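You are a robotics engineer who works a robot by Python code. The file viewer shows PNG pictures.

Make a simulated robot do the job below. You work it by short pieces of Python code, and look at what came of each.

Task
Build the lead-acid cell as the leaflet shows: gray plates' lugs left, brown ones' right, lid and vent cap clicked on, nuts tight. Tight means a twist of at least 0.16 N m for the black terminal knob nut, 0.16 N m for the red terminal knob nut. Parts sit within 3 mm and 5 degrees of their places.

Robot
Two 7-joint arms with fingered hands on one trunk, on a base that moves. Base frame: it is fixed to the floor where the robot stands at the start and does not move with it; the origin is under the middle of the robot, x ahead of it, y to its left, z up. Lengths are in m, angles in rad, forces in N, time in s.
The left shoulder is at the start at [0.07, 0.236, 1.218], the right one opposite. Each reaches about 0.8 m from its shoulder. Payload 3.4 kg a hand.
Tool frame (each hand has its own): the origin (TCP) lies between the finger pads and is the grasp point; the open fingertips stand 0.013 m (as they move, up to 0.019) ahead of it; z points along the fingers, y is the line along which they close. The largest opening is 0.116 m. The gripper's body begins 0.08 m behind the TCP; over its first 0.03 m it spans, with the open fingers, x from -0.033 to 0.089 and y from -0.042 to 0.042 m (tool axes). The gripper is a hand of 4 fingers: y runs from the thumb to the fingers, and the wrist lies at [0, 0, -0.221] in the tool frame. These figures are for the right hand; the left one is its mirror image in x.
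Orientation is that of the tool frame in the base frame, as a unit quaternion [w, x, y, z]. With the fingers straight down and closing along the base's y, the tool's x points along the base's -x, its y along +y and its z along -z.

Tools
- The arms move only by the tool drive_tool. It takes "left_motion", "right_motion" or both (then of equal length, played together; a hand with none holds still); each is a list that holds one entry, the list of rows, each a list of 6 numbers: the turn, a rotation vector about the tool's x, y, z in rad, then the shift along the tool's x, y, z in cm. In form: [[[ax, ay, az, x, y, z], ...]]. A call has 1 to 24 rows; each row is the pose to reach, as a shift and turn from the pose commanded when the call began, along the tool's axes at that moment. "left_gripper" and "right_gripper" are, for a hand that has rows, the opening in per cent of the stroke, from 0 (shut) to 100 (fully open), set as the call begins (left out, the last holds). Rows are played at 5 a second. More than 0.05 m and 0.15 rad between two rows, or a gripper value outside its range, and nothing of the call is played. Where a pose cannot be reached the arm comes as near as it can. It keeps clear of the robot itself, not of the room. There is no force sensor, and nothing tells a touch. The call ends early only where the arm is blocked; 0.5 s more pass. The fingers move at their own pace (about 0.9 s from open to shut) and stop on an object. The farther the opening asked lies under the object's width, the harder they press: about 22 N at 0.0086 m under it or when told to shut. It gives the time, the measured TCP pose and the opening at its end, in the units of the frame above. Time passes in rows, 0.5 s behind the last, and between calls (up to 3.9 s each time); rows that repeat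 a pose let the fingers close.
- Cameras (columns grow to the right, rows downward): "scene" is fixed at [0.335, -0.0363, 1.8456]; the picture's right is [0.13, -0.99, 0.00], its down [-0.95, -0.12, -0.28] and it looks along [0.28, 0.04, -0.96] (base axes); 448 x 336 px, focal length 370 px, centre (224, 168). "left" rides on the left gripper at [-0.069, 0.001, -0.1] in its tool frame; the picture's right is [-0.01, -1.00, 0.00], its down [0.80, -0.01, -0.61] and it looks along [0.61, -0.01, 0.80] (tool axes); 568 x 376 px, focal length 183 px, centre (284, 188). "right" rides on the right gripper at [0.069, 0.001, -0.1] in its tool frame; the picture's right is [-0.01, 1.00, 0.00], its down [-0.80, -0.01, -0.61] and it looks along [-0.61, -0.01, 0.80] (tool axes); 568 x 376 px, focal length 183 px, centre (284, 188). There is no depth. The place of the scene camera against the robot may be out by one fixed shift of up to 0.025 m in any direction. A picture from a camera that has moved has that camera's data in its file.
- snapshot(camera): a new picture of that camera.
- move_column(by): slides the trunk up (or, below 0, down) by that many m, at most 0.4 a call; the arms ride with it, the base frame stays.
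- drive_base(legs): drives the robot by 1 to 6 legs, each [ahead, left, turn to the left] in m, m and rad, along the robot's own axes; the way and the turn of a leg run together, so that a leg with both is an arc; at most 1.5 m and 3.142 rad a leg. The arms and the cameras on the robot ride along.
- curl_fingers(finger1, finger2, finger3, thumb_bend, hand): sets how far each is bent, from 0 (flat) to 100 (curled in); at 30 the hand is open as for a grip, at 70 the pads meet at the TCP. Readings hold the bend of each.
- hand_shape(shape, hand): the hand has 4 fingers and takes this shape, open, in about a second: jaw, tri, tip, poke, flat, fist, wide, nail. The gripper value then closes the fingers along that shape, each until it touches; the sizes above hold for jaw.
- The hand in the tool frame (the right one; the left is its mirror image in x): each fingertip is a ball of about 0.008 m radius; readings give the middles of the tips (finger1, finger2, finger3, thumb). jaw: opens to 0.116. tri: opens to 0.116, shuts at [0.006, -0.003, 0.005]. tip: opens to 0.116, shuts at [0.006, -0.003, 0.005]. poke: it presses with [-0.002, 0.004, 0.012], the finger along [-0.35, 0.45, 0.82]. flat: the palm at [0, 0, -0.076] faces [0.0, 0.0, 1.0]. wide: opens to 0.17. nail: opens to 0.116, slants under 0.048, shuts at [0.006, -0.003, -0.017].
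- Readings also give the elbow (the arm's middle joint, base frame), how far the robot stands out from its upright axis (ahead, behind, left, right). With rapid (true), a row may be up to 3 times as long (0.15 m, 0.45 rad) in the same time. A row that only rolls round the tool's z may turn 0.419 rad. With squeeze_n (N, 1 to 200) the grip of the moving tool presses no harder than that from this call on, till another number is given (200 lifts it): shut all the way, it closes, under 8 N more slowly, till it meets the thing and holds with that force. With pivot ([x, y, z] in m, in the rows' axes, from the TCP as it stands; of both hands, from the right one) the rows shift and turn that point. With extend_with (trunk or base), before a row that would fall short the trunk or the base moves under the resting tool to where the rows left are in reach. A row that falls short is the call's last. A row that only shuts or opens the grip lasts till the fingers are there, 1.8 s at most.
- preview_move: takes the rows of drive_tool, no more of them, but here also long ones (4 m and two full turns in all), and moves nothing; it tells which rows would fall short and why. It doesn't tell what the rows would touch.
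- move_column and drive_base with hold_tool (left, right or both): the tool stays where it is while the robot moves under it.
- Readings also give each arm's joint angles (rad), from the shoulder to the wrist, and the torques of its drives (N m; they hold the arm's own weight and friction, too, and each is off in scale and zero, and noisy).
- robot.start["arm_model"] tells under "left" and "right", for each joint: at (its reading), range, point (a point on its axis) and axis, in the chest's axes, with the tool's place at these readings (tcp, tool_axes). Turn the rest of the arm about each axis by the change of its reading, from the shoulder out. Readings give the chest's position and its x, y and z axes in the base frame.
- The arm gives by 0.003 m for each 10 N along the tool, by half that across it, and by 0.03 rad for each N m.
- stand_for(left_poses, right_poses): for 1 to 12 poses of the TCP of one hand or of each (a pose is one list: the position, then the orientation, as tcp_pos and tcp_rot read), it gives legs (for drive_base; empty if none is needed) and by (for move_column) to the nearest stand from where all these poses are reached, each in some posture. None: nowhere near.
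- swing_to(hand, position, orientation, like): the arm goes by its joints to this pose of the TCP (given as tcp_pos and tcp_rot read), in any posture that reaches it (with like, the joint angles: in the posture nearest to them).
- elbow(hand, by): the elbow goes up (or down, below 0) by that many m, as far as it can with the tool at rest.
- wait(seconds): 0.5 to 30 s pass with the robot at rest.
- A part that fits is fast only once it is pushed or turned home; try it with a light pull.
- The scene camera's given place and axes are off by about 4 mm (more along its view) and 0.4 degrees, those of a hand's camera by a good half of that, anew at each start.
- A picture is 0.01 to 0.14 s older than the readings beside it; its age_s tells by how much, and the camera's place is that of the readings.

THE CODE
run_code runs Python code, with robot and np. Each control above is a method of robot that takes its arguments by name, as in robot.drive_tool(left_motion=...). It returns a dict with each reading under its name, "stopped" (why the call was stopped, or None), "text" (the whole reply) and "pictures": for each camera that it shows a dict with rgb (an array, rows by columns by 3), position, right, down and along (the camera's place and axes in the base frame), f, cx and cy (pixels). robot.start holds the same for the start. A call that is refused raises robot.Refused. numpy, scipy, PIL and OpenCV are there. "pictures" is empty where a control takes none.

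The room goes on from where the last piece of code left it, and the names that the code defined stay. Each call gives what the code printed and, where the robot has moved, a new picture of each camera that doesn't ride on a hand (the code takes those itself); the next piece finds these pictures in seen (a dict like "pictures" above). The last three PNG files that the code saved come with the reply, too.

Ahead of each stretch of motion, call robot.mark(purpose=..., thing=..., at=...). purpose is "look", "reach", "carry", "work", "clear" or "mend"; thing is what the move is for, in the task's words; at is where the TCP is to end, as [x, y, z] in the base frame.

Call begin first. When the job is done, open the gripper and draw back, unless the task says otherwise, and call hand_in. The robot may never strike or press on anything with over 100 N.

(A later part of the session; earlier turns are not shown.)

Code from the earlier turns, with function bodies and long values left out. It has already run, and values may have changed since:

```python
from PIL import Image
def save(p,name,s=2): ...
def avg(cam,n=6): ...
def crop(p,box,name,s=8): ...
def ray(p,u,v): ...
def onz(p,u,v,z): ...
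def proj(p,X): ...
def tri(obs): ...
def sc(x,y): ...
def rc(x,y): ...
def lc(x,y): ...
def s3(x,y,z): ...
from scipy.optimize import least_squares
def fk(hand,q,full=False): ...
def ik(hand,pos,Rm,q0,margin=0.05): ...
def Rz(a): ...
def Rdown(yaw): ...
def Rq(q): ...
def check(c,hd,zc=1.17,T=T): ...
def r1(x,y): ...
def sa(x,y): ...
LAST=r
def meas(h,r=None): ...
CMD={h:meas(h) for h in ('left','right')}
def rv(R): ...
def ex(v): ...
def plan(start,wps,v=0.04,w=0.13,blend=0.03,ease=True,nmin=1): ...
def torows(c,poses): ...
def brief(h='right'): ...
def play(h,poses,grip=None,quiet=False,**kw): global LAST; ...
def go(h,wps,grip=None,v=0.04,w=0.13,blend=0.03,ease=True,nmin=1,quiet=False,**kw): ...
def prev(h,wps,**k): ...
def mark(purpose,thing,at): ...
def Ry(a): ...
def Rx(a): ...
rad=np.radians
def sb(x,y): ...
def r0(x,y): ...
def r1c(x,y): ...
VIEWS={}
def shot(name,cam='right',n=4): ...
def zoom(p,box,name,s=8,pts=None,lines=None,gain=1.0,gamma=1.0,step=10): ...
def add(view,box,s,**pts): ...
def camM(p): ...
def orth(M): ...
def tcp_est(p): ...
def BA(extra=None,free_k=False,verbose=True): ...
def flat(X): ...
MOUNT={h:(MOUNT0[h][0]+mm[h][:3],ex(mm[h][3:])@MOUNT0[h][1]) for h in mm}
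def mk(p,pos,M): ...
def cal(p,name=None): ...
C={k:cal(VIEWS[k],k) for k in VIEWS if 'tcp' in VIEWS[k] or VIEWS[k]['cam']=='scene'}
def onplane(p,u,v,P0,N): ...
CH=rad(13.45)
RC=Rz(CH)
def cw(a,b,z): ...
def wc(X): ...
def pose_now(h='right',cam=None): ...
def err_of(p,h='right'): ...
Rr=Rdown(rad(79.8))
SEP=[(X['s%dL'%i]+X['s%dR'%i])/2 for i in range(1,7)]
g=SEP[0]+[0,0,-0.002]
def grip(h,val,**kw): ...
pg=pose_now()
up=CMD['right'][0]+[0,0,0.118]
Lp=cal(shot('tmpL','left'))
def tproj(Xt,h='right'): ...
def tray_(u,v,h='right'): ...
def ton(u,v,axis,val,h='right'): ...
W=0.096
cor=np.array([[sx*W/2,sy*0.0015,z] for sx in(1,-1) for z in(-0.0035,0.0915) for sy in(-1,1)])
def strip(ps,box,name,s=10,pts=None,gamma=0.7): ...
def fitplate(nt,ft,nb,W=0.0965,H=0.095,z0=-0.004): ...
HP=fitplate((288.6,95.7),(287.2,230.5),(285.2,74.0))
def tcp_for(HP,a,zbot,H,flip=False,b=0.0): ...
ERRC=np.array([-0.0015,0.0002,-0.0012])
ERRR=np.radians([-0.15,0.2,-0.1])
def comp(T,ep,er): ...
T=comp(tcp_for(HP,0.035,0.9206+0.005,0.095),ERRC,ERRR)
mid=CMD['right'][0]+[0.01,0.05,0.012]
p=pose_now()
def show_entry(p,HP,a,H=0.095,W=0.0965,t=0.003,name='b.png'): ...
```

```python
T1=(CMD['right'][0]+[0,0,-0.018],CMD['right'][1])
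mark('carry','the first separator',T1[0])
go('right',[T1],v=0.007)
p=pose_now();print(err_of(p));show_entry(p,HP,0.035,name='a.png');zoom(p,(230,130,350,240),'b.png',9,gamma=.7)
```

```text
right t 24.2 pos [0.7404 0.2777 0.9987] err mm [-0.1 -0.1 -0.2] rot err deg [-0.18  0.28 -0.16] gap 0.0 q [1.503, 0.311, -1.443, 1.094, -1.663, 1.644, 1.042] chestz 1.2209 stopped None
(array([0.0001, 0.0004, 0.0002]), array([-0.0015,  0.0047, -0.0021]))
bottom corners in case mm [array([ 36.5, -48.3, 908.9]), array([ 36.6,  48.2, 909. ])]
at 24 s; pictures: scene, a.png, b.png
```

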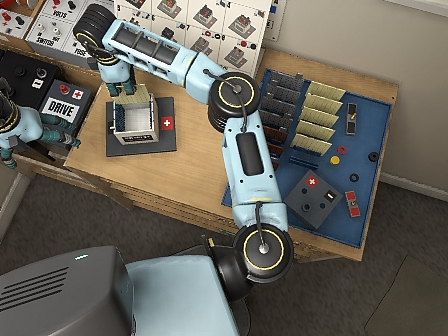

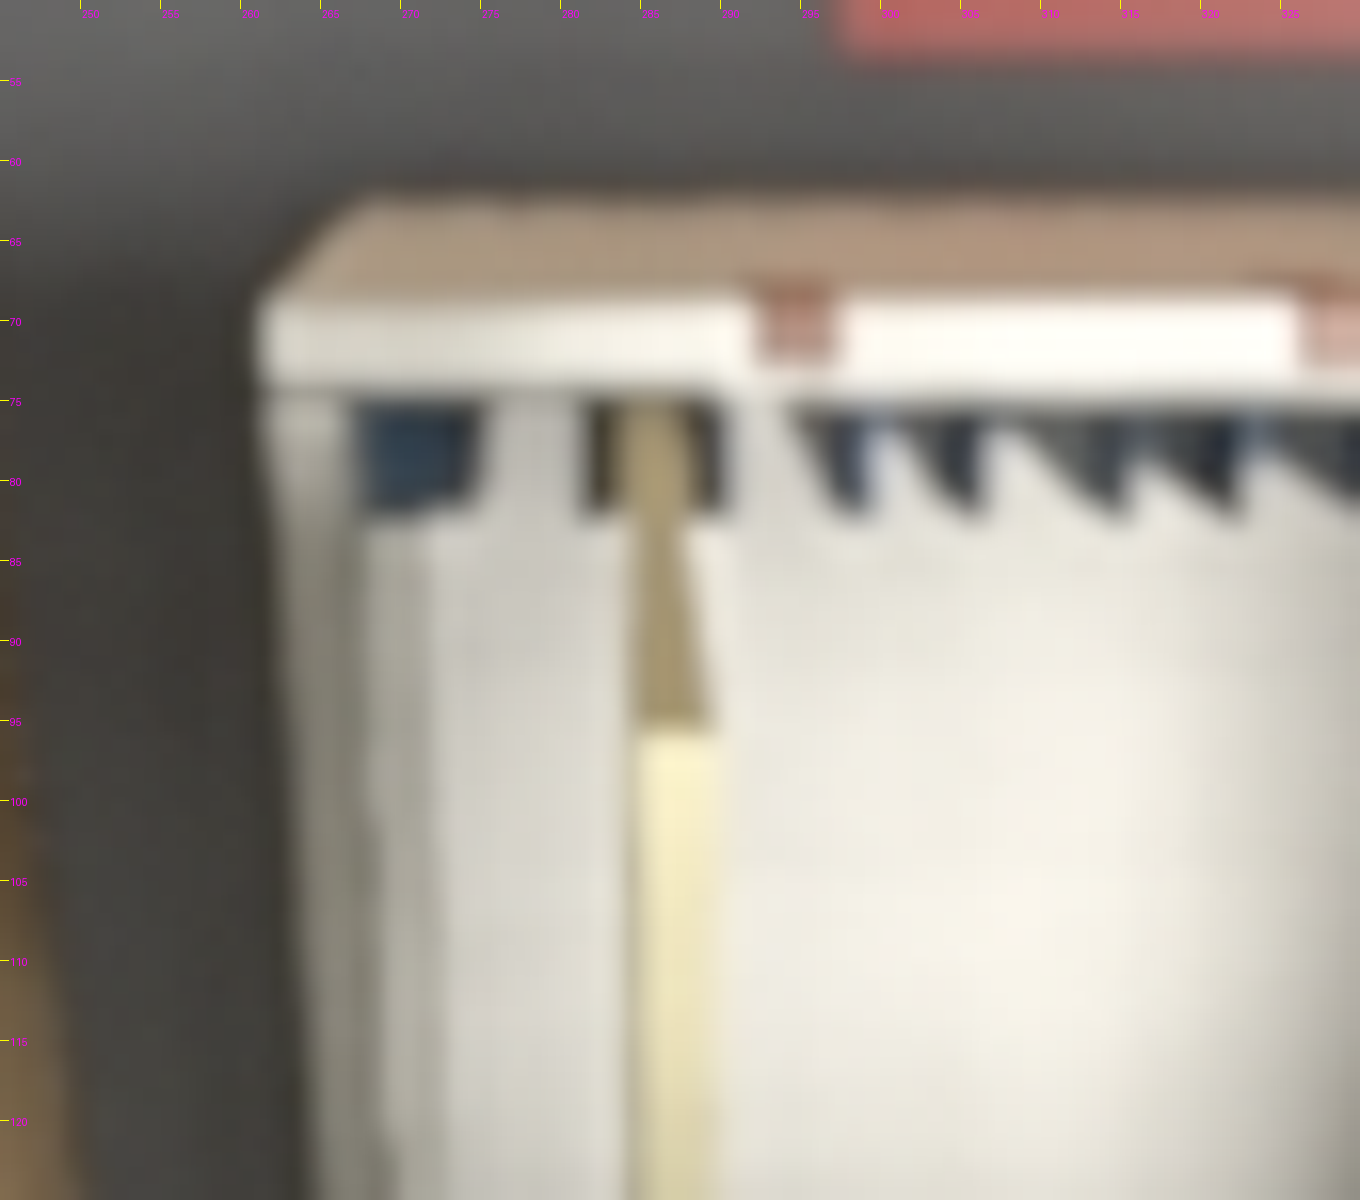

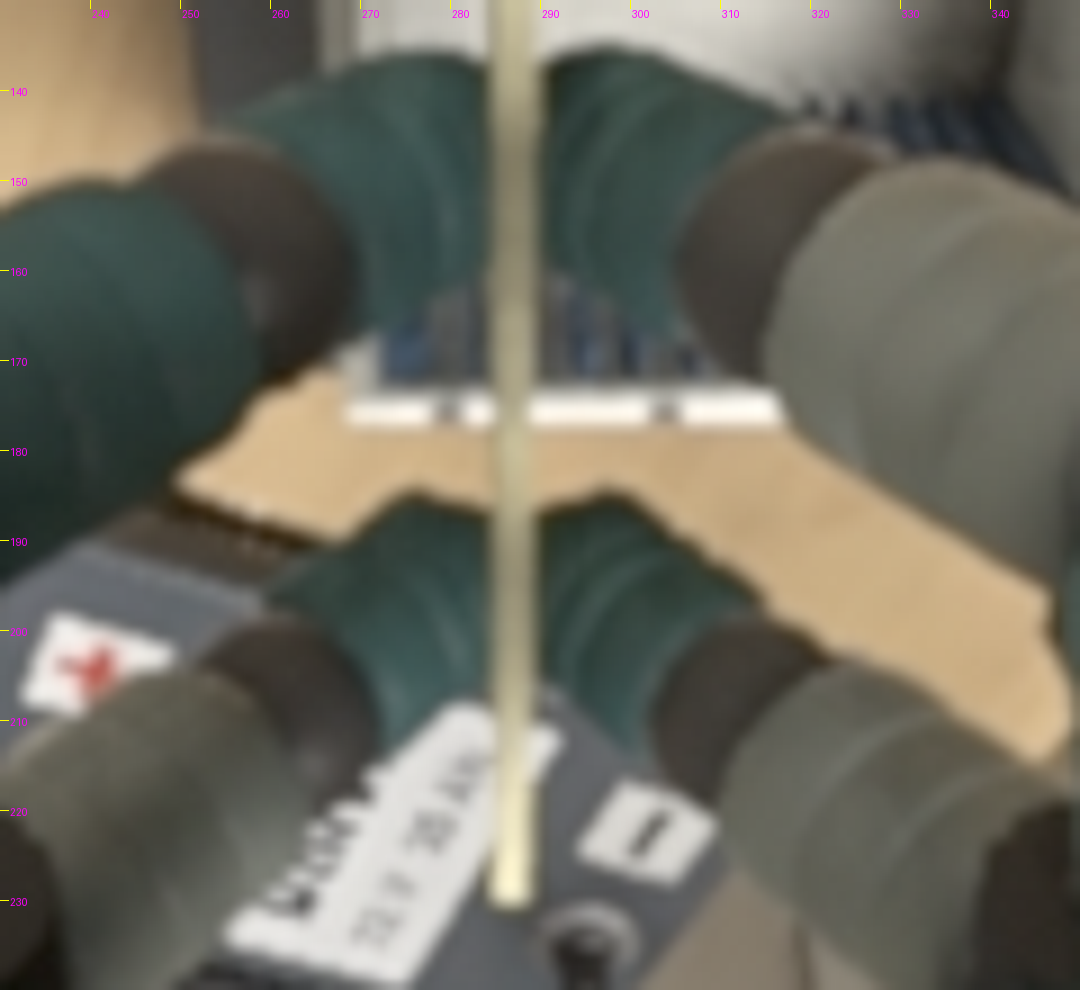

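```python
T2=(np.r_[CMD['right'][0][:2],0.935],CMD['right'][1])
mark('carry','the first separator',T2[0])
go('right',[T2],v=0.016)
p0=pose_now();print(err_of(p0))
mark('clear','the first separator',T2[0])
grip('right',10)
p=pose_now();print(err_of(p));save(p0,'a.png',2.5);save(p,'b.png',2.5)
```

```text
right t 25.8 pos [0.7382 0.2782 0.9352] err mm [-2.3  0.4  0.2] rot err deg [-0.18  0.28 -0.16] gap 0.0 q [1.403, 0.3, -1.489, 1.066, -1.712, 1.531, 1.03] chestz 1.2209 stopped None
(array([-0.0014,  0.0003,  0.0005]), array([-0.002 ,  0.0057, -0.0034]))
right t 27.1 pos [0.7394 0.2778 0.9353] err mm [-1.1  0.   0.3] rot err deg [-0.09  0.21 -0.16] gap 0.0127 q [1.403, 0.302, -1.489, 1.068, -1.714, 1.531, 1.03] chestz 1.2209 stopped None
(array([-0.0005, -0.    ,  0.0005]), array([-0.0015,  0.0045, -0.0025]))
at 27 s; pictures: scene, a.png, b.png
```

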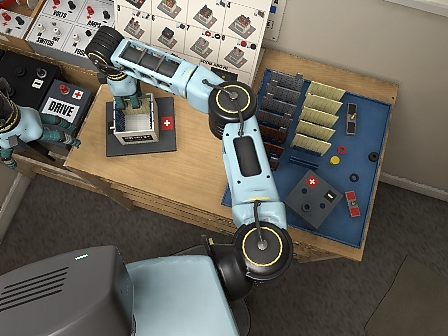

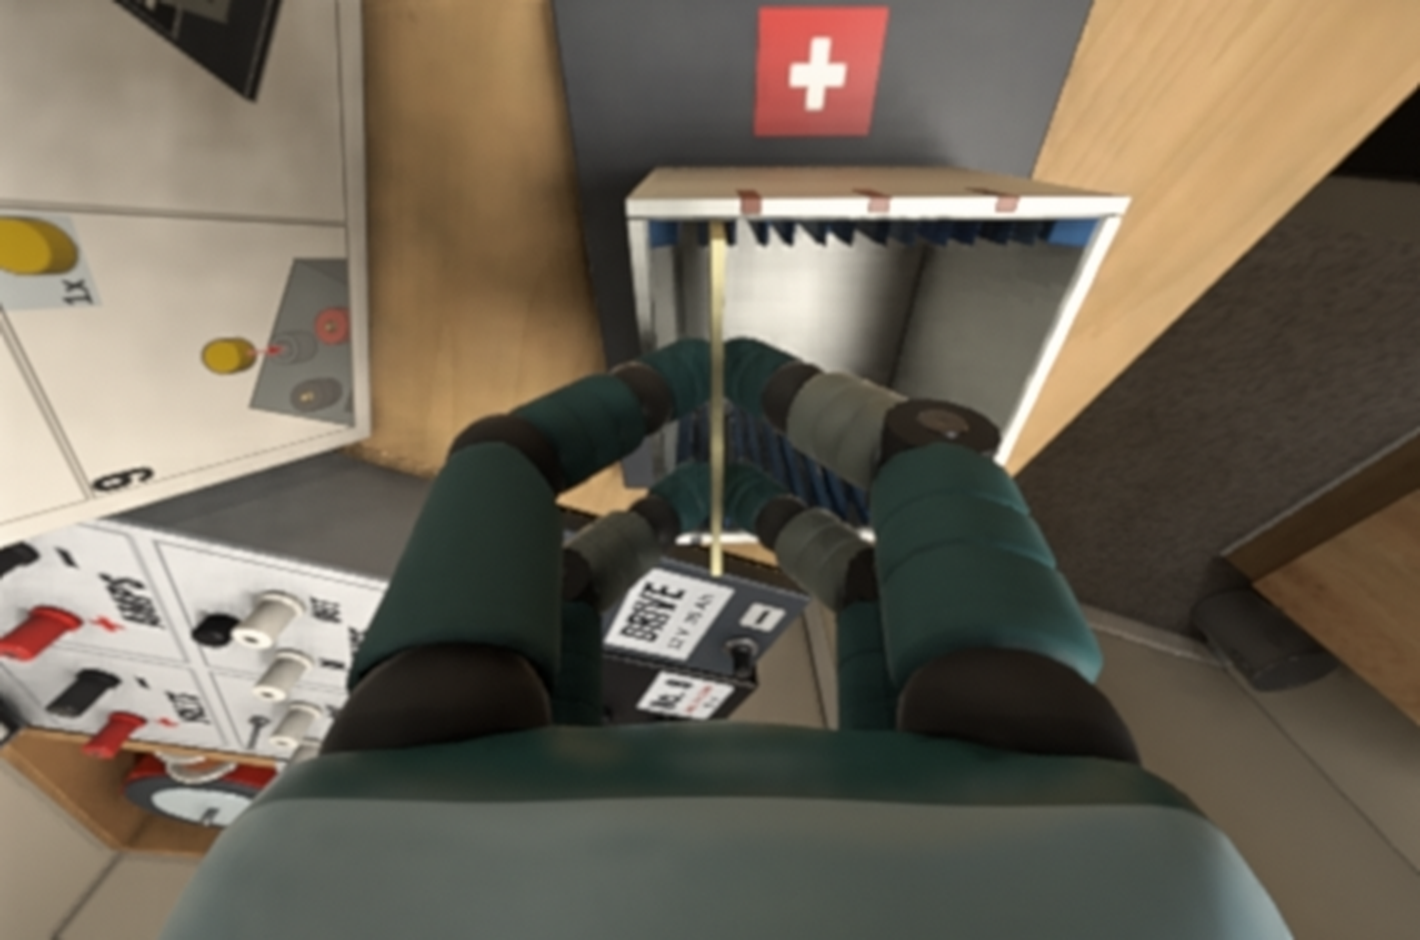

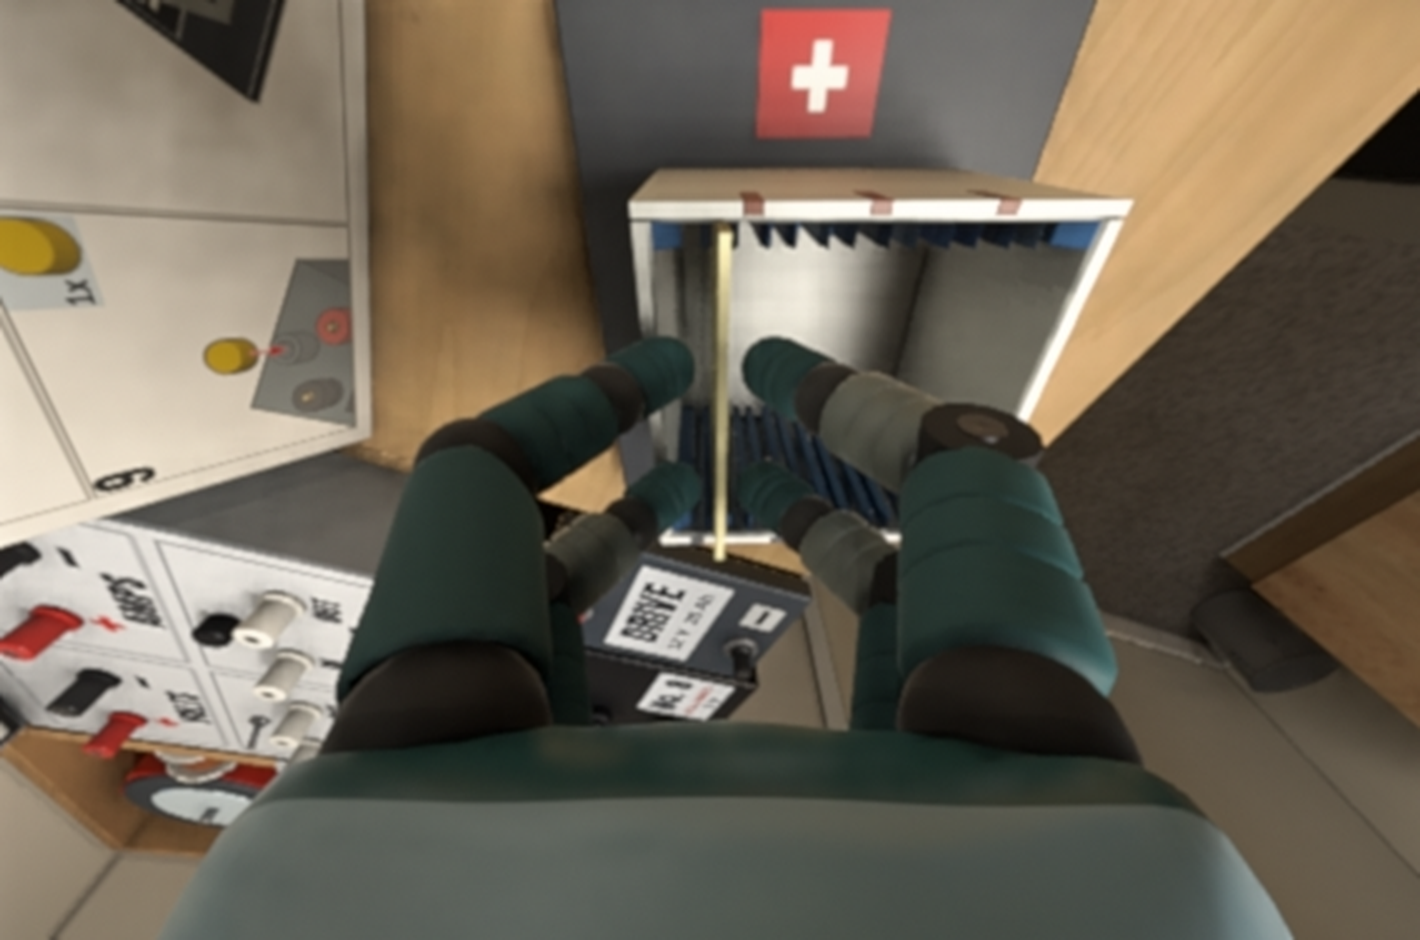

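```python
print('top',wc(onplane(p,288.2,223.8,cw(0,.048,0),RC[:,1])))
Rc=Rdown(CH+np.pi/2)
ERRC=np.array([-0.0006,0.0003,0.0]);ERRR=np.radians([-0.1,0.25,-0.15])
ERRK=np.array([-0.0006,-0.0004,0.0005]);ERRKR=np.radians([0.03,0.16,-0.2])
def to_rack(top,depth,thing,zc=0.975):
    g=top+[0,0,-depth];G=comp((g,Rr),ERRK,ERRKR)
    p0,R0_=CMD['right']
    mark('reach',thing,g)
    flip=abs(rv(R0_.T@G[1])[2])>1.5
    a=np.r_[p0[:2],zc];b=np.r_[G[0][:2],zc]
    if flip:
        y0=np.arctan2(-R0_[1,0],-R0_[0,0])%(2*np.pi);y1=rad(79.8)
        wps=[(a,R0_,0.02)]+[(a+(b-a)*s+[0,0,0.012*np.sin(np.pi*s)],Rdown(y0+(y1-y0)*s)) for s in(.33,.66)]+[(b,G[1]),(G[0],G[1],0.016)]
    else:
        wps=[(a,R0_,0.02),((a+b)/2+[0,0,0.012],R0_@ex(rv(R0_.T@G[1])/2)),(b,G[1]),(G[0],G[1],0.016)]
    return go('right',wps,grip=20,v=0.045,w=0.145,blend=0.022)
def to_case(a,H,thing,HP,flip=False,zc=None,gap=0.008):
    p0,R0_=CMD['right']
    T=comp(tcp_for(HP,a,0.9206+gap,H,flip),ERRC,ERRR)
    zc=zc or 0.955+H+HP[0][2]
    A=np.r_[p0[:2],zc];B=np.r_[T[0][:2],zc]
    mark('carry',thing,T[0])
    y0=rad(79.8);y1=CH+np.pi/2+(np.pi if flip else 0)
    wps=[(p0+[0,0,0.025],R0_,0.016),(A,R0_,0.04)]+[(A+(B-A)*s+[0,0,0.008*np.sin(np.pi*s)],Rdown(y0+(y1-y0)*s)) for s in(.33,.66)]+[(B,T[1]),(T[0],T[1],0.012)]
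    return go('right',wps,v=0.045,w=0.145,blend=0.014)
HPN=(np.array([0.0005,0,-0.003]),np.eye(3))
ok=to_rack(SEP[1],0.002,'the second separator')
p=pose_now();print(err_of(p));save(p,'a.png',2)
```

```text
top [0.0349 0.048  0.9334]
right t 32.1 pos [ 0.6977 -0.2153  0.9197] err mm [-1.1  0.3  0.5] rot err deg [-0.38  0.11  0.18] gap 0.0243 q [1.333, 1.911, -1.641, 1.988, -1.627, 1.271, 0.761] chestz 1.2207 stopped None
(array([-0.0004,  0.    ,  0.0009]), array([-0.0062,  0.0022,  0.0026]))
at 32 s; pictures: scene, a.png
```

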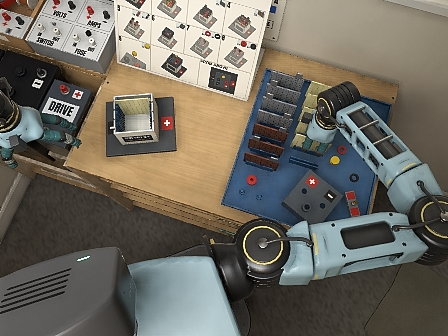

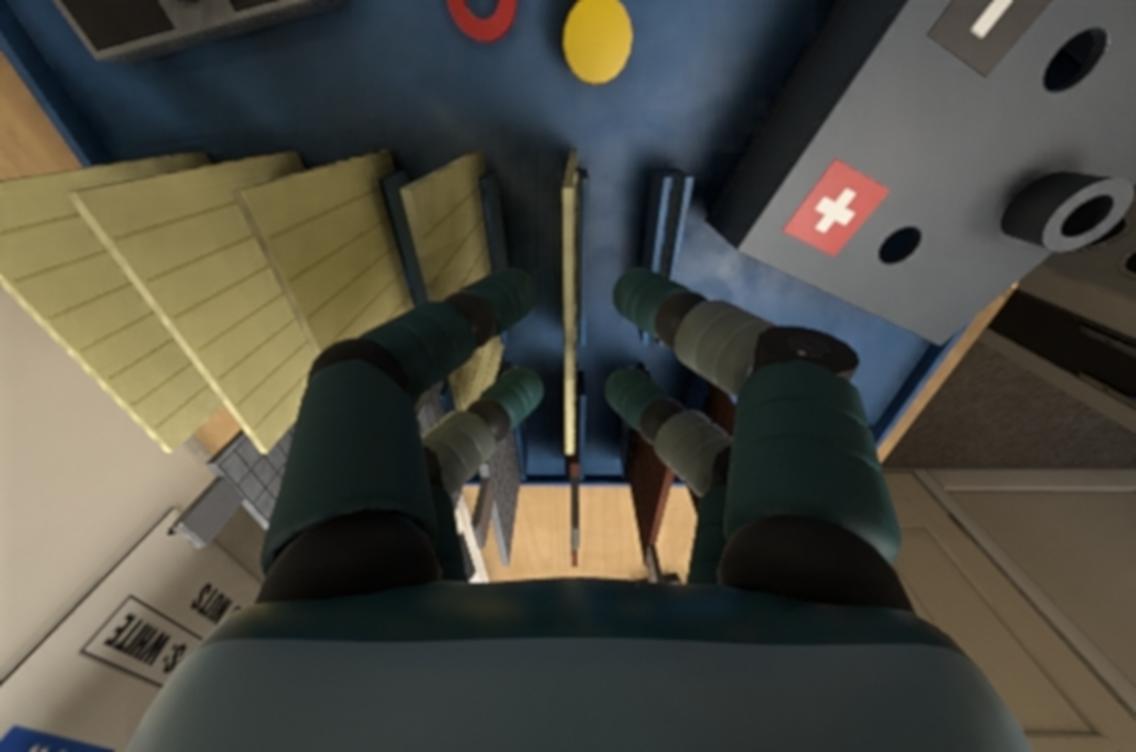

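```python
def entry_view(p,HP,a,H=0.095,W=0.0965,t=0.003,flip=False):
    tp,TR=p['te']
    B=[tp+TR@(HP[0]+HP[1]@np.array([s*W/2,0,H])) for s in(1,-1)]
    print('model bottom corners in case mm',[np.round(wc(b)*1000,1) for b in B])
    sg=1 if flip else -1
    zoom(p,(262,58,312,108),'_a.png',18,gamma=0.7,step=5,pts=proj(p,[cw(a,sg*.049,.9206),cw(a,sg*.053,.9206),cw(a-.007,sg*.053,.9206),cw(a+.007,sg*.053,.9206)]))
    zoom(p,(267,150,307,240),'_b.png',10,gamma=0.7,step=5,pts=proj(p,[cw(a+d,-sg*.051,.9206) for d in(-.007,0,.007)]))
    A=Image.open('_a.png');Bb=Image.open('_b.png');o=Image.new('RGB',(A.width+Bb.width,A.height));o.paste(A,(0,0));o.paste(Bb,(A.width,0))
    import os;os.remove('_a.png');os.remove('_b.png');o.save('e.png')
mark('work','grip the second separator',CMD['right'][0])
grip('right',0,quiet=True)
to_case(0.021,0.095,'the second separator',HPN)
p=pose_now();print(err_of(p));entry_view(p,HPN,0.021)
```

```text
right t 38.7 pos [0.7252 0.2763 1.0196] err mm [-0.8  2.1 -1. ] rot err deg [-0.26  0.23 -0.28] gap 0.0 q [1.497, 0.346, -1.374, 1.21, -1.702, 1.707, 1.119] chestz 1.221 stopped None
(array([ 0.0001,  0.0019, -0.0002]), array([-0.0037,  0.0037, -0.0035]))
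model bottom corners in case mm [array([ 22. , -47.1, 928.5]), array([ 22.1,  49.4, 928.3])]
at 39 s; pictures: scene, e.png
```

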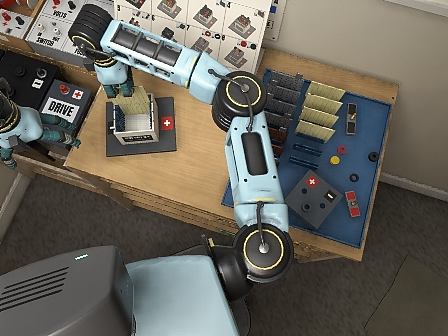

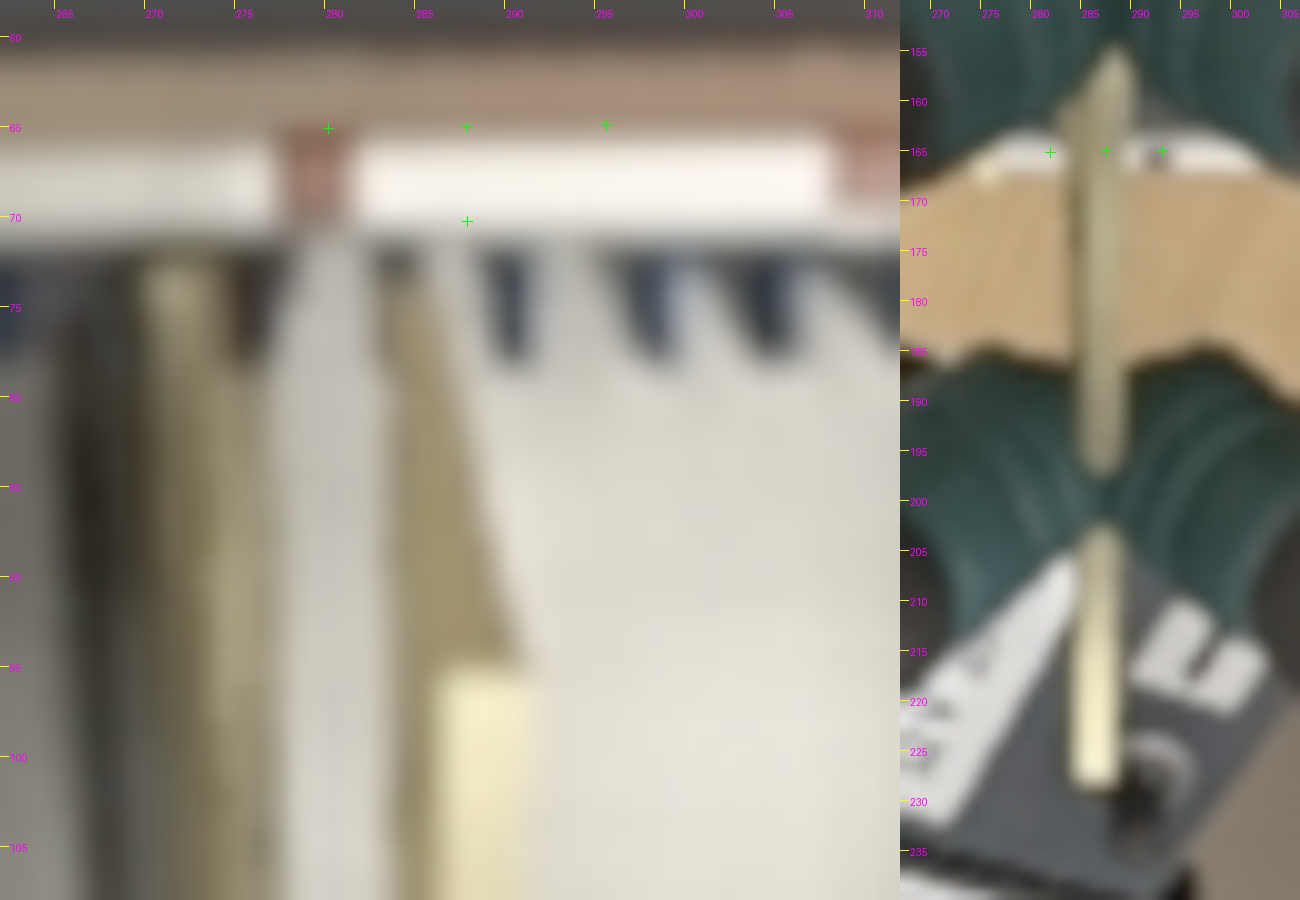

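```python
from scipy.ndimage import map_coordinates
ZR=0.9206;ZB=0.8325
def seg(a0,b0,a1,b1,z,n,ch,sign):
    # points along edge, outward normal is to the right of the direction; ch: channel weights; sign: +1 if brighter on the normal side
    P=np.array([cw(a0+(a1-a0)*s,b0+(b1-b0)*s,z) for s in np.linspace(0,1,n)])
    d=P[-1]-P[0];d/=np.linalg.norm(d)
    return dict(P=P,d=d,n=np.array([d[1],-d[0],0]),ch=np.array(ch,float),sign=sign,off=0.0)
LUM=[.3,.4,.3];RED=[1,-.5,-.5];BLUE=[0,.3,.7];WOOD=[.7,.3,0]
EDG={
 'rimR1':seg(-.024,-.053,-.004,-.053,ZR,5,BLUE,-1),'rimR2':seg(.004,-.053,.024,-.053,ZR,5,BLUE,-1),'rimR3':seg(.032,-.053,.05,-.053,ZR,4,BLUE,-1),'rimR4':seg(-.05,-.053,-.032,-.053,ZR,4,BLUE,-1),
 'rimB':seg(.055,-.048,.055,.048,ZR,16,BLUE,-1),'rimF':seg(-.055,.048,-.055,-.048,ZR,16,BLUE,-1),'rimL':seg(.05,.053,-.05,.053,ZR,20,BLUE,-1),
 'baseR':seg(-.08,-.0995,.08,-.0995,ZB,16,WOOD,1),'baseB':seg(.084,-.095,.084,.095,ZB,20,WOOD,1),'baseF':seg(-.084,.095,-.084,-.095,ZB,20,WOOD,1),'baseL':seg(.08,.0995,-.08,.0995,ZB,16,WOOD,1),
 'sqR':seg(-.016,-.098+.003,.016,-.095,ZB,5,RED,-1),'sqL':seg(.016,-.061,-.016,-.061,ZB,5,RED,-1),'sqB':seg(.02,-.092,.02,-.064,ZB,5,RED,-1),'sqF':seg(-.02,-.064,-.02,-.092,ZB,5,RED,-1)}
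def handmask(uv):
    u,v=uv[...,0],uv[...,1]
    return (v>4)&(u>4)&(u<564)&((v<128)|((v>162)&(v<181)&(abs(u-287)<14)&(abs(u-287)>5)))
def find_edges(p,E,mask=handmask,rng_=2.5):
    img=np.array(p['rgb'],float);out=[]
    for k,e in E.items():
        I=img@e['ch'];P=e['P']+e['n']*e['off'];uv=proj(p,P);tv=proj(p,P+e['d']*1e-3)-uv;tv/=np.linalg.norm(tv,axis=1)[:,None]
        nv=np.stack([tv[:,1],-tv[:,0]],1);nv*=np.sign(((proj(p,P+e['n']*1e-3)-uv)*nv).sum(1))[:,None]
        for i in np.where(mask(uv))[0]:
            s=np.arange(-rng_-.5,rng_+.51,.1)
            prof=np.mean([map_coordinates(I,(uv[i]+s[:,None]*nv[i]+t*tv[i]-0.5)[:,::-1].T,order=3,mode='nearest',prefilter=False) for t in(-1,0,1)],0)
            gr=(prof[10:]-prof[:-10])*e['sign'];j=np.argmax(gr)
            if 0<j<len(gr)-1 and gr[j]>6: out.append((k,P[i],uv[i]+s[5+j]*nv[i],nv[i],s[5+j]))
    return out
def refine(p,E=None,mask=handmask,verbose=True):
    E=E or EDG;q=p
    for it in range(2):
        ob=find_edges(q,E,mask);P=np.array([o[1] for o in ob]);U=np.array([o[2] for o in ob]);N=np.array([o[3] for o in ob])
        tp,TR=p['te'];mp,mR=MOUNT[p['cam']]
        def cam(x):
            R=ex(x[3:])@TR;c=mk(p,tp+x[:3]+R@mp,R@mR);c['te']=(tp+x[:3],R);return c
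        f=lambda x:np.r_[((proj(cam(x),P)-U)*N).sum(1)/0.4,x[:3]/0.001,x[3:]/0.002]
        s=least_squares(f,np.zeros(6),x_scale=1e-3,loss='soft_l1');q=cam(s.x)
    if verbose: print('refine n',len(ob),'dx mm',np.round(s.x[:3]*1e3,2),'deg',np.round(np.degrees(s.x[3:]),2),'rms px',round(0.4*np.sqrt(np.mean(s.fun[:-6]**2)),2))
    return q
p3=C['R3']
print([np.round(wc(onz(p3,x/2.5,y/2.5,ZB))*1000,1) for x,y in [(657,55),(762,54),(758,156),(665,156)]])
```

```text
[array([ 20.9, -94.9, 832.5]), array([-20.2, -94.7, 832.5]), array([-20.4, -61.8, 832.5]), array([ 20. , -62.1, 832.5])]
at 39 s; pictures: none, as the robot has not moved
```

```python
ob=find_edges(p3,EDG,lambda uv:(uv[...,1]>4)&((uv[...,1]<128)|((uv[...,1]<200)&(abs(uv[...,0]-287)<72))))
for k,e in EDG.items():
    ds=[]
    for o in ob:
        if o[0]==k: ds.append((onz(p3,*o[2],o[1][2])-e['P'][0])@e['n'])
    if ds: e['off']=float(np.median(ds))
    print(k,len(ds),np.round(e['off']*1000,2),np.round(np.std(ds)*1000,2) if ds else None)
q=refine(p)
HP=fitplate((288.8,95.4),(286.4,228.6),(284.8,73.5))
def bottoms(q,HP,H=0.095,W=0.0965):
    tp,TR=q['te'];return [np.round(wc(tp+TR@(HP[0]+HP[1]@np.array([s*W/2,0,z])))*1000,1) for z in (H,0) for s in(1,-1)]
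print(bottoms(q,HP),err_of(q))
entry_view(q,HP,0.021)
```

```text
rimR1 5 -0.0 0.03
rimR2 5 -0.06 0.05
rimR3 4 -0.06 0.03
rimR4 4 -0.1 0.03
rimB 16 0.08 0.13
rimF 16 0.0 0.08
rimL 19 -0.14 0.94
baseR 16 0.74 0.06
baseB 11 -2.48 2.35
baseF 13 -3.29 2.35
baseL 4 0.92 3.87
sqR 5 -0.29 0.04
sqL 5 -0.9 0.04
sqB 5 0.54 0.05
sqF 5 0.4 0.11
refine n 85 dx mm [-1.02 -0.95 -0.45] deg [ 0.03 -0.32  0.06] rms px 0.56
plate top mm [ 0.59 -0.17 -3.06] rot deg [1.36 0.05 0.69] bottom [ 0.68 -2.44 91.91] res [-0.  -0.  -0.   0.1  0.  -0.   0.5  0.1]
[array([ 23.2, -48. , 928.2]), array([ 24.4,  48.5, 927.9]), array([  20.4,  -47.7, 1023.1]), array([  21.6,   48.8, 1022.8])] (array([-0.0009,  0.0009, -0.0007]), array([-0.0031, -0.0018, -0.0024]))
model bottom corners in case mm [array([ 23.2, -48. , 928.2]), array([ 24.4,  48.5, 927.9])]
at 39 s; pictures: e.png
```

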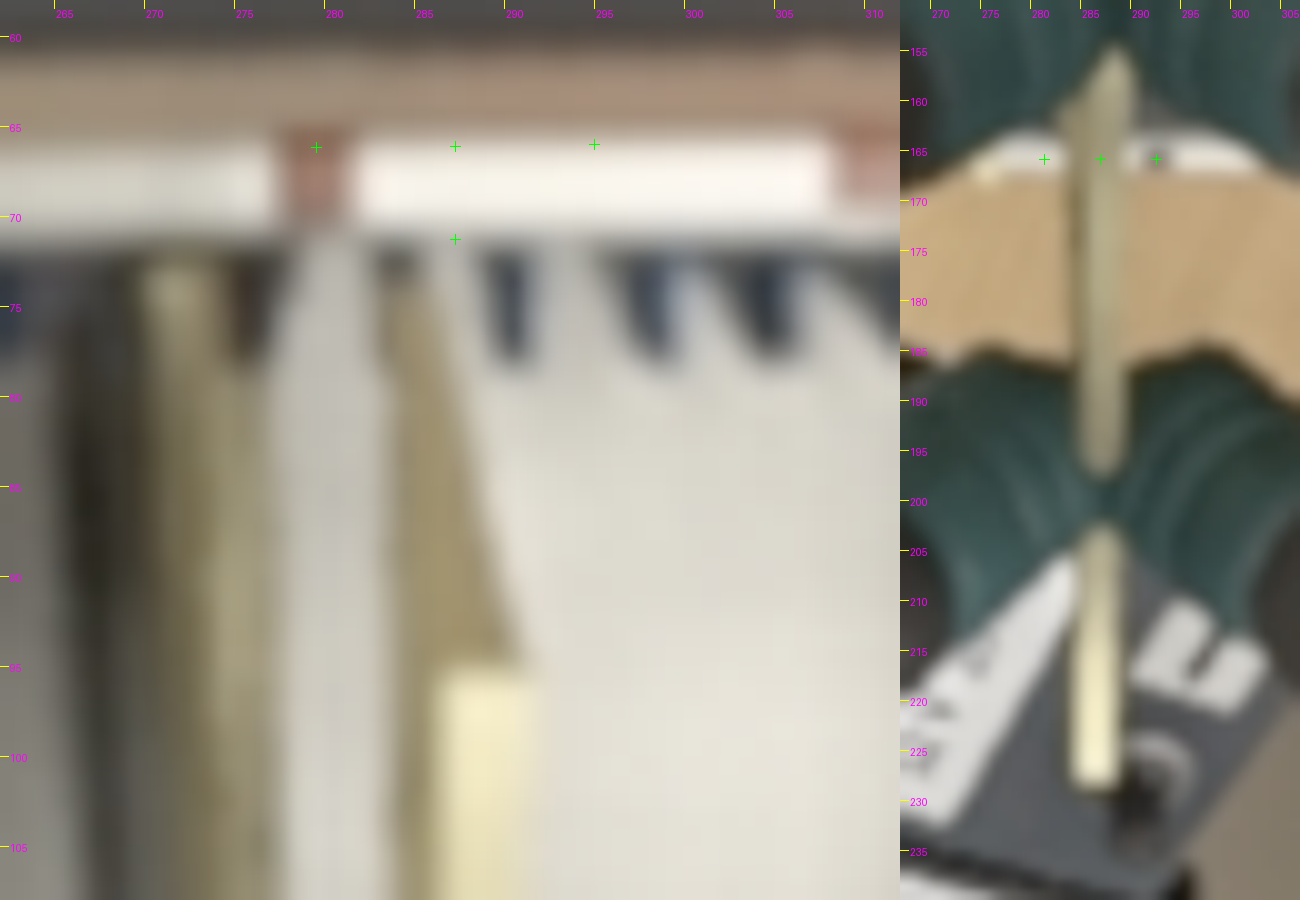

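```python
EDG['baseB']=seg(.084,-.095,.084,-.05,ZB,8,WOOD,1);EDG['baseF']=seg(-.084,-.05,-.084,-.095,ZB,8,WOOD,1);del EDG['baseL']
ob=find_edges(p3,EDG,lambda uv:(uv[...,1]>4)&((uv[...,1]<128)|((uv[...,1]<200)&(abs(uv[...,0]-287)<72))))
for k in('baseB','baseF'):
    e=EDG[k];ds=[(onz(p3,*o[2],o[1][2])-e['P'][0])@e['n'] for o in ob if o[0]==k];e['off']=float(np.median(ds));print(k,len(ds),e['off'],np.std(ds))
q=refine(p);print(bottoms(q,HP),err_of(q))
ep,er=err_of(q)
T=comp(tcp_for(HP,0.021,ZR+0.0025,0.095),ep,er)
mark('carry','the second separator',T[0])
go('right',[T],v=0.005)
p=pose_now();q=refine(p);print(bottoms(q,HP),err_of(q));entry_view(q,HP,0.021)
```

```text
baseB 8 0.0015060133542277058 0.00012446769849678175
baseF 8 0.0010986055458616808 0.00011229253885903488
refine n 91 dx mm [-0.49 -0.84 -0.44] deg [-0.02 -0.05  0.08] rms px 0.2
[array([ 23.4, -48. , 928.2]), array([ 24.5,  48.5, 927.9]), array([  21. ,  -47.7, 1023.1]), array([  22.1,   48.8, 1022.8])] (array([-0.0004,  0.001 , -0.0007]), array([-0.004 ,  0.0029, -0.0021]))
right t 39.4 pos [0.7253 0.2748 1.0164] err mm [-0.2  1.3  0.7] rot err deg [-0.41 -0.08 -0.29] gap 0.0 q [1.491, 0.344, -1.374, 1.196, -1.691, 1.709, 1.098] chestz 1.221 stopped None
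refine n 89 dx mm [-0.22 -0.5  -1.06] deg [ 0.01 -0.08 -0.02] rms px 0.13
[array([ 21.4, -49.1, 924.1]), array([ 21.7,  47.4, 923.9]), array([  20.8,  -48.8, 1019.1]), array([  21.1,   47.7, 1018.9])] (array([-0.0002,  0.0005,  0.0002]), array([-0.0055, -0.0032, -0.0052]))
model bottom corners in case mm [array([ 21.4, -49.1, 924.1]), array([ 21.7,  47.4, 923.9])]
at 39 s; pictures: scene, e.png
```

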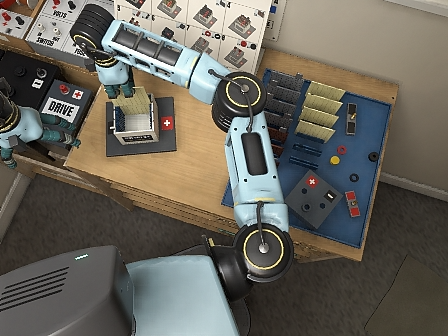

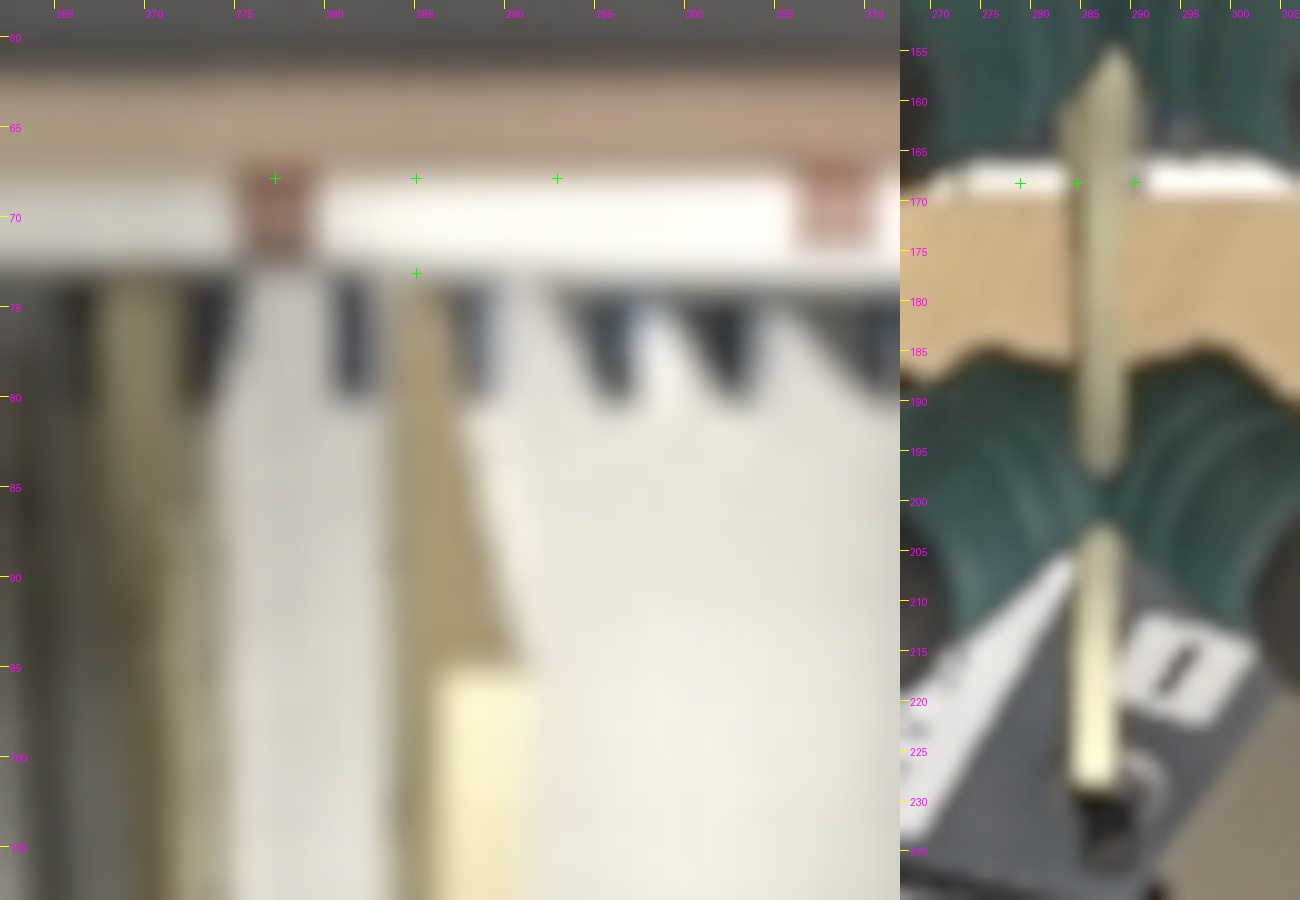

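```python
def enter(da,db,dzs=(0.0006,0.002,0.006,0.011,0.016),dR=np.eye(3)):
    p0,R0_=CMD['right'];d=RC@np.array([da,db,0])
    return play('right',[(p0+d-[0,0,z],dR@R0_) for z in dzs])
mark('carry','the second separator',CMD['right'][0]-[0,0,0.016])
enter(-0.0004,0.001)
p=pose_now();q=refine(p);print(bottoms(q,HP),err_of(q));entry_view(q,HP,0.021)
```

```text
right t 41.0 pos [0.7237 0.2746 1.0002] err mm [-1.2  0.2  0.5] rot err deg [-0.34  0.01 -0.2 ] gap 0.0 q [1.464, 0.34, -1.386, 1.196, -1.705, 1.679, 1.098] chestz 1.221 stopped None
refine n 88 dx mm [-0.01  0.25 -0.82] deg [-0.   -0.07  0.07] rms px 0.11
[array([ 20.2, -47.7, 907.4]), array([ 20.3,  48.8, 907.3]), array([  19.8,  -47.6, 1002.4]), array([  19.9,   48.9, 1002.3])] (array([-0.001 ,  0.0006, -0.0004]), array([-0.0044, -0.0012, -0.003 ]))
model bottom corners in case mm [array([ 20.2, -47.7, 907.4]), array([ 20.3,  48.8, 907.3])]
at 41 s; pictures: scene, e.png
```

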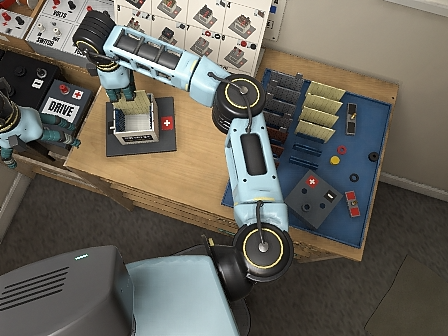

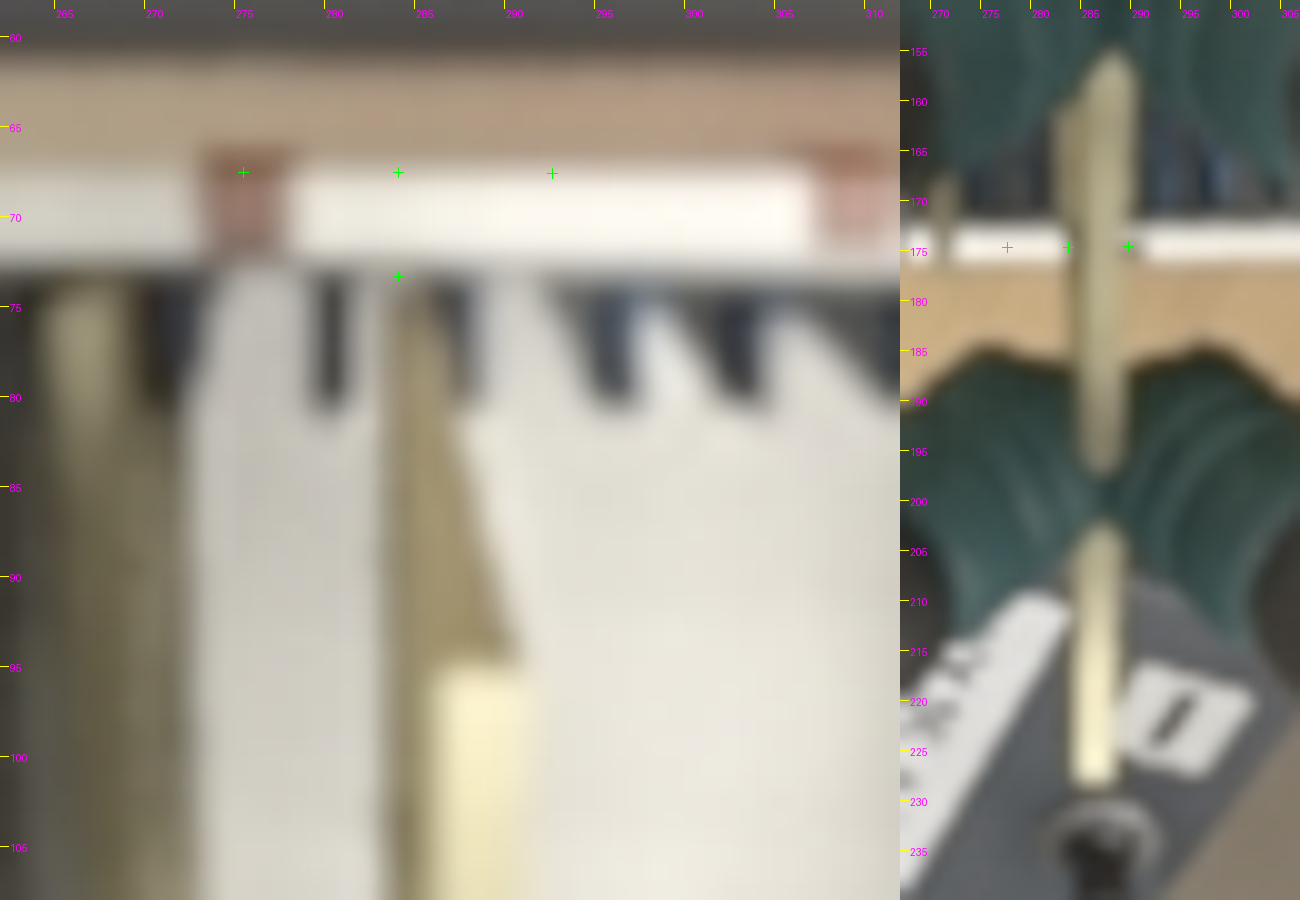

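```python
def lower(thing,z=0.9475,da=0,db=0):
    T2=(np.r_[(CMD['right'][0]+RC@[da,db,0])[:2],z],CMD['right'][1])
    mark('carry',thing,T2[0]);return go('right',[T2],v=0.016)
def release(thing):
    p0,R0_=CMD['right'];mark('clear',thing,p0+[0,0,0.004])
    return play('right',[(p0,R0_),(p0+[0,0,0.004],R0_)],grip=20,quiet=True)
lower('the second separator',da=0.0008,db=-0.0003)
release('the second separator')
p=pose_now();save(p,'a.png',2)
ERRK=np.array([-0.0005,-0.0002,0.0006]);ERRKR=np.radians([-0.15,0.14,0])
ok=to_rack(SEP[2],0.0025,'the third separator')
p=pose_now();print(err_of(p));save(p,'b.png',2)
```

```text
right t 42.6 pos [0.7236 0.2741 0.9464] err mm [-2.1 -0.1 -1.1] rot err deg [-0.41 -0.08 -0.13] gap 0.0 q [1.382, 0.339, -1.428, 1.176, -1.751, 1.585, 1.086] chestz 1.221 stopped None
right t 49.2 pos [ 0.7394 -0.2231  0.9199] err mm [-0.4 -0.1  1.4] rot err deg [ 0.03  0.29 -0.19] gap 0.0231 q [1.197, 1.798, -1.496, 1.803, -1.553, 1.269, 0.693] chestz 1.2173 stopped None
(array([-0.0006,  0.0004,  0.0009]), array([-0.0005,  0.0046, -0.0032]))
at 49 s; pictures: scene, a.png, b.png
```

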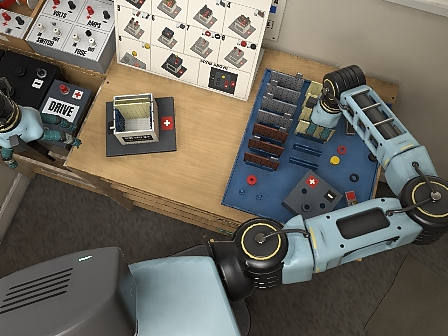

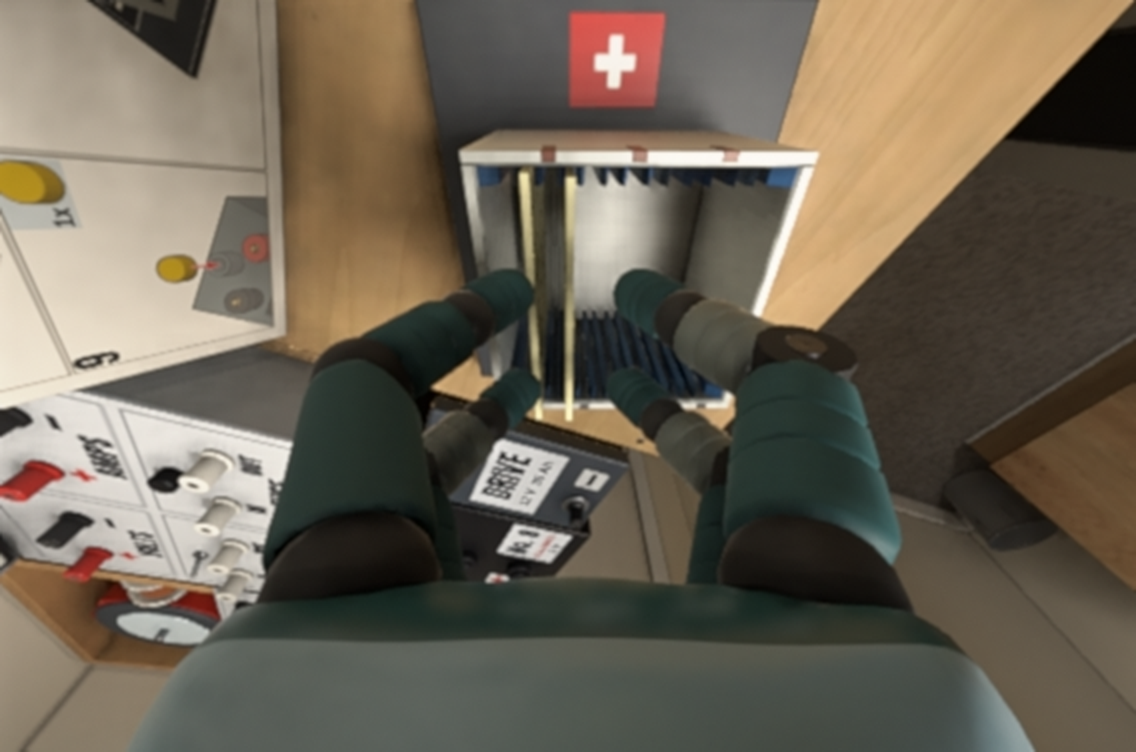

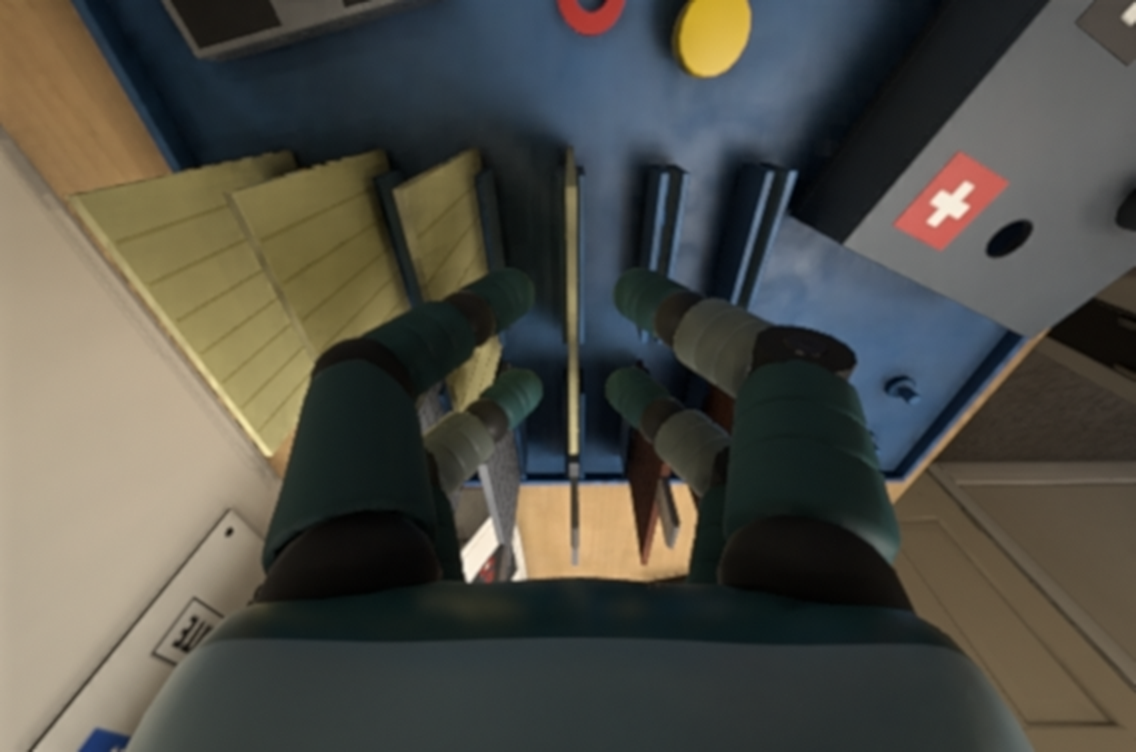

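```python
def to_case(a,H,thing,HP,flip=False,zc=None,gap=0.005):
    p0,R0_=CMD['right']
    T=comp(tcp_for(HP,a,ZR+gap,H,flip),ERRC,ERRR)
    zc=zc or 0.955+H+HP[0][2]
    A=np.r_[p0[:2],zc];B=np.r_[T[0][:2],zc]
    mark('carry',thing,T[0])
    y0=rad(79.8);y1=CH+np.pi/2+(np.pi if flip else 0)
    wps=[(p0+[0,0,0.025],R0_,0.016),(A,R0_,0.04)]+[(A+(B-A)*s+[0,0,0.008*np.sin(np.pi*s)],Rdown(y0+(y1-y0)*s)) for s in(.33,.66)]+[(B,T[1]),(T[0],T[1],0.008)]
    return go('right',wps,v=0.045,w=0.145,blend=0.012)
HPN=(np.array([0.0011,0,-0.003]),ex(np.radians([1.1,0,0.4])))
ERRC=np.array([-0.0007,0.0006,-0.0003]);ERRR=np.radians([-0.2,0.1,-0.15])
mark('work','grip the third separator',CMD['right'][0])
grip('right',0,quiet=True)
to_case(0.007,0.095,'the third separator',HPN)
p=pose_now();q=refine(p);print(bottoms(q,HPN),err_of(q));entry_view(q,HPN,0.007)
```

```text
right t 56.6 pos [0.7115 0.2711 1.0179] err mm [-0.8 -0.1 -0. ] rot err deg [-0.03  0.41 -0.03] gap 0.0001 q [1.454, 0.363, -1.325, 1.274, -1.717, 1.737, 1.15] chestz 1.2211 stopped None
refine n 90 dx mm [-0.96 -0.18 -0.29] deg [-0.02 -0.09  0.  ] rms px 0.29
[array([  5.8, -48.1, 924.9]), array([  5.7,  48.4, 925.3]), array([   6. ,  -48.4, 1019.9]), array([   5.9,   48.1, 1020.3])] (array([-0.0017,  0.0003, -0.0008]), array([-0.0009,  0.005 , -0.0015]))
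model bottom corners in case mm [array([  5.8, -48.1, 924.9]), array([  5.7,  48.4, 925.3])]
at 57 s; pictures: scene, e.png
```

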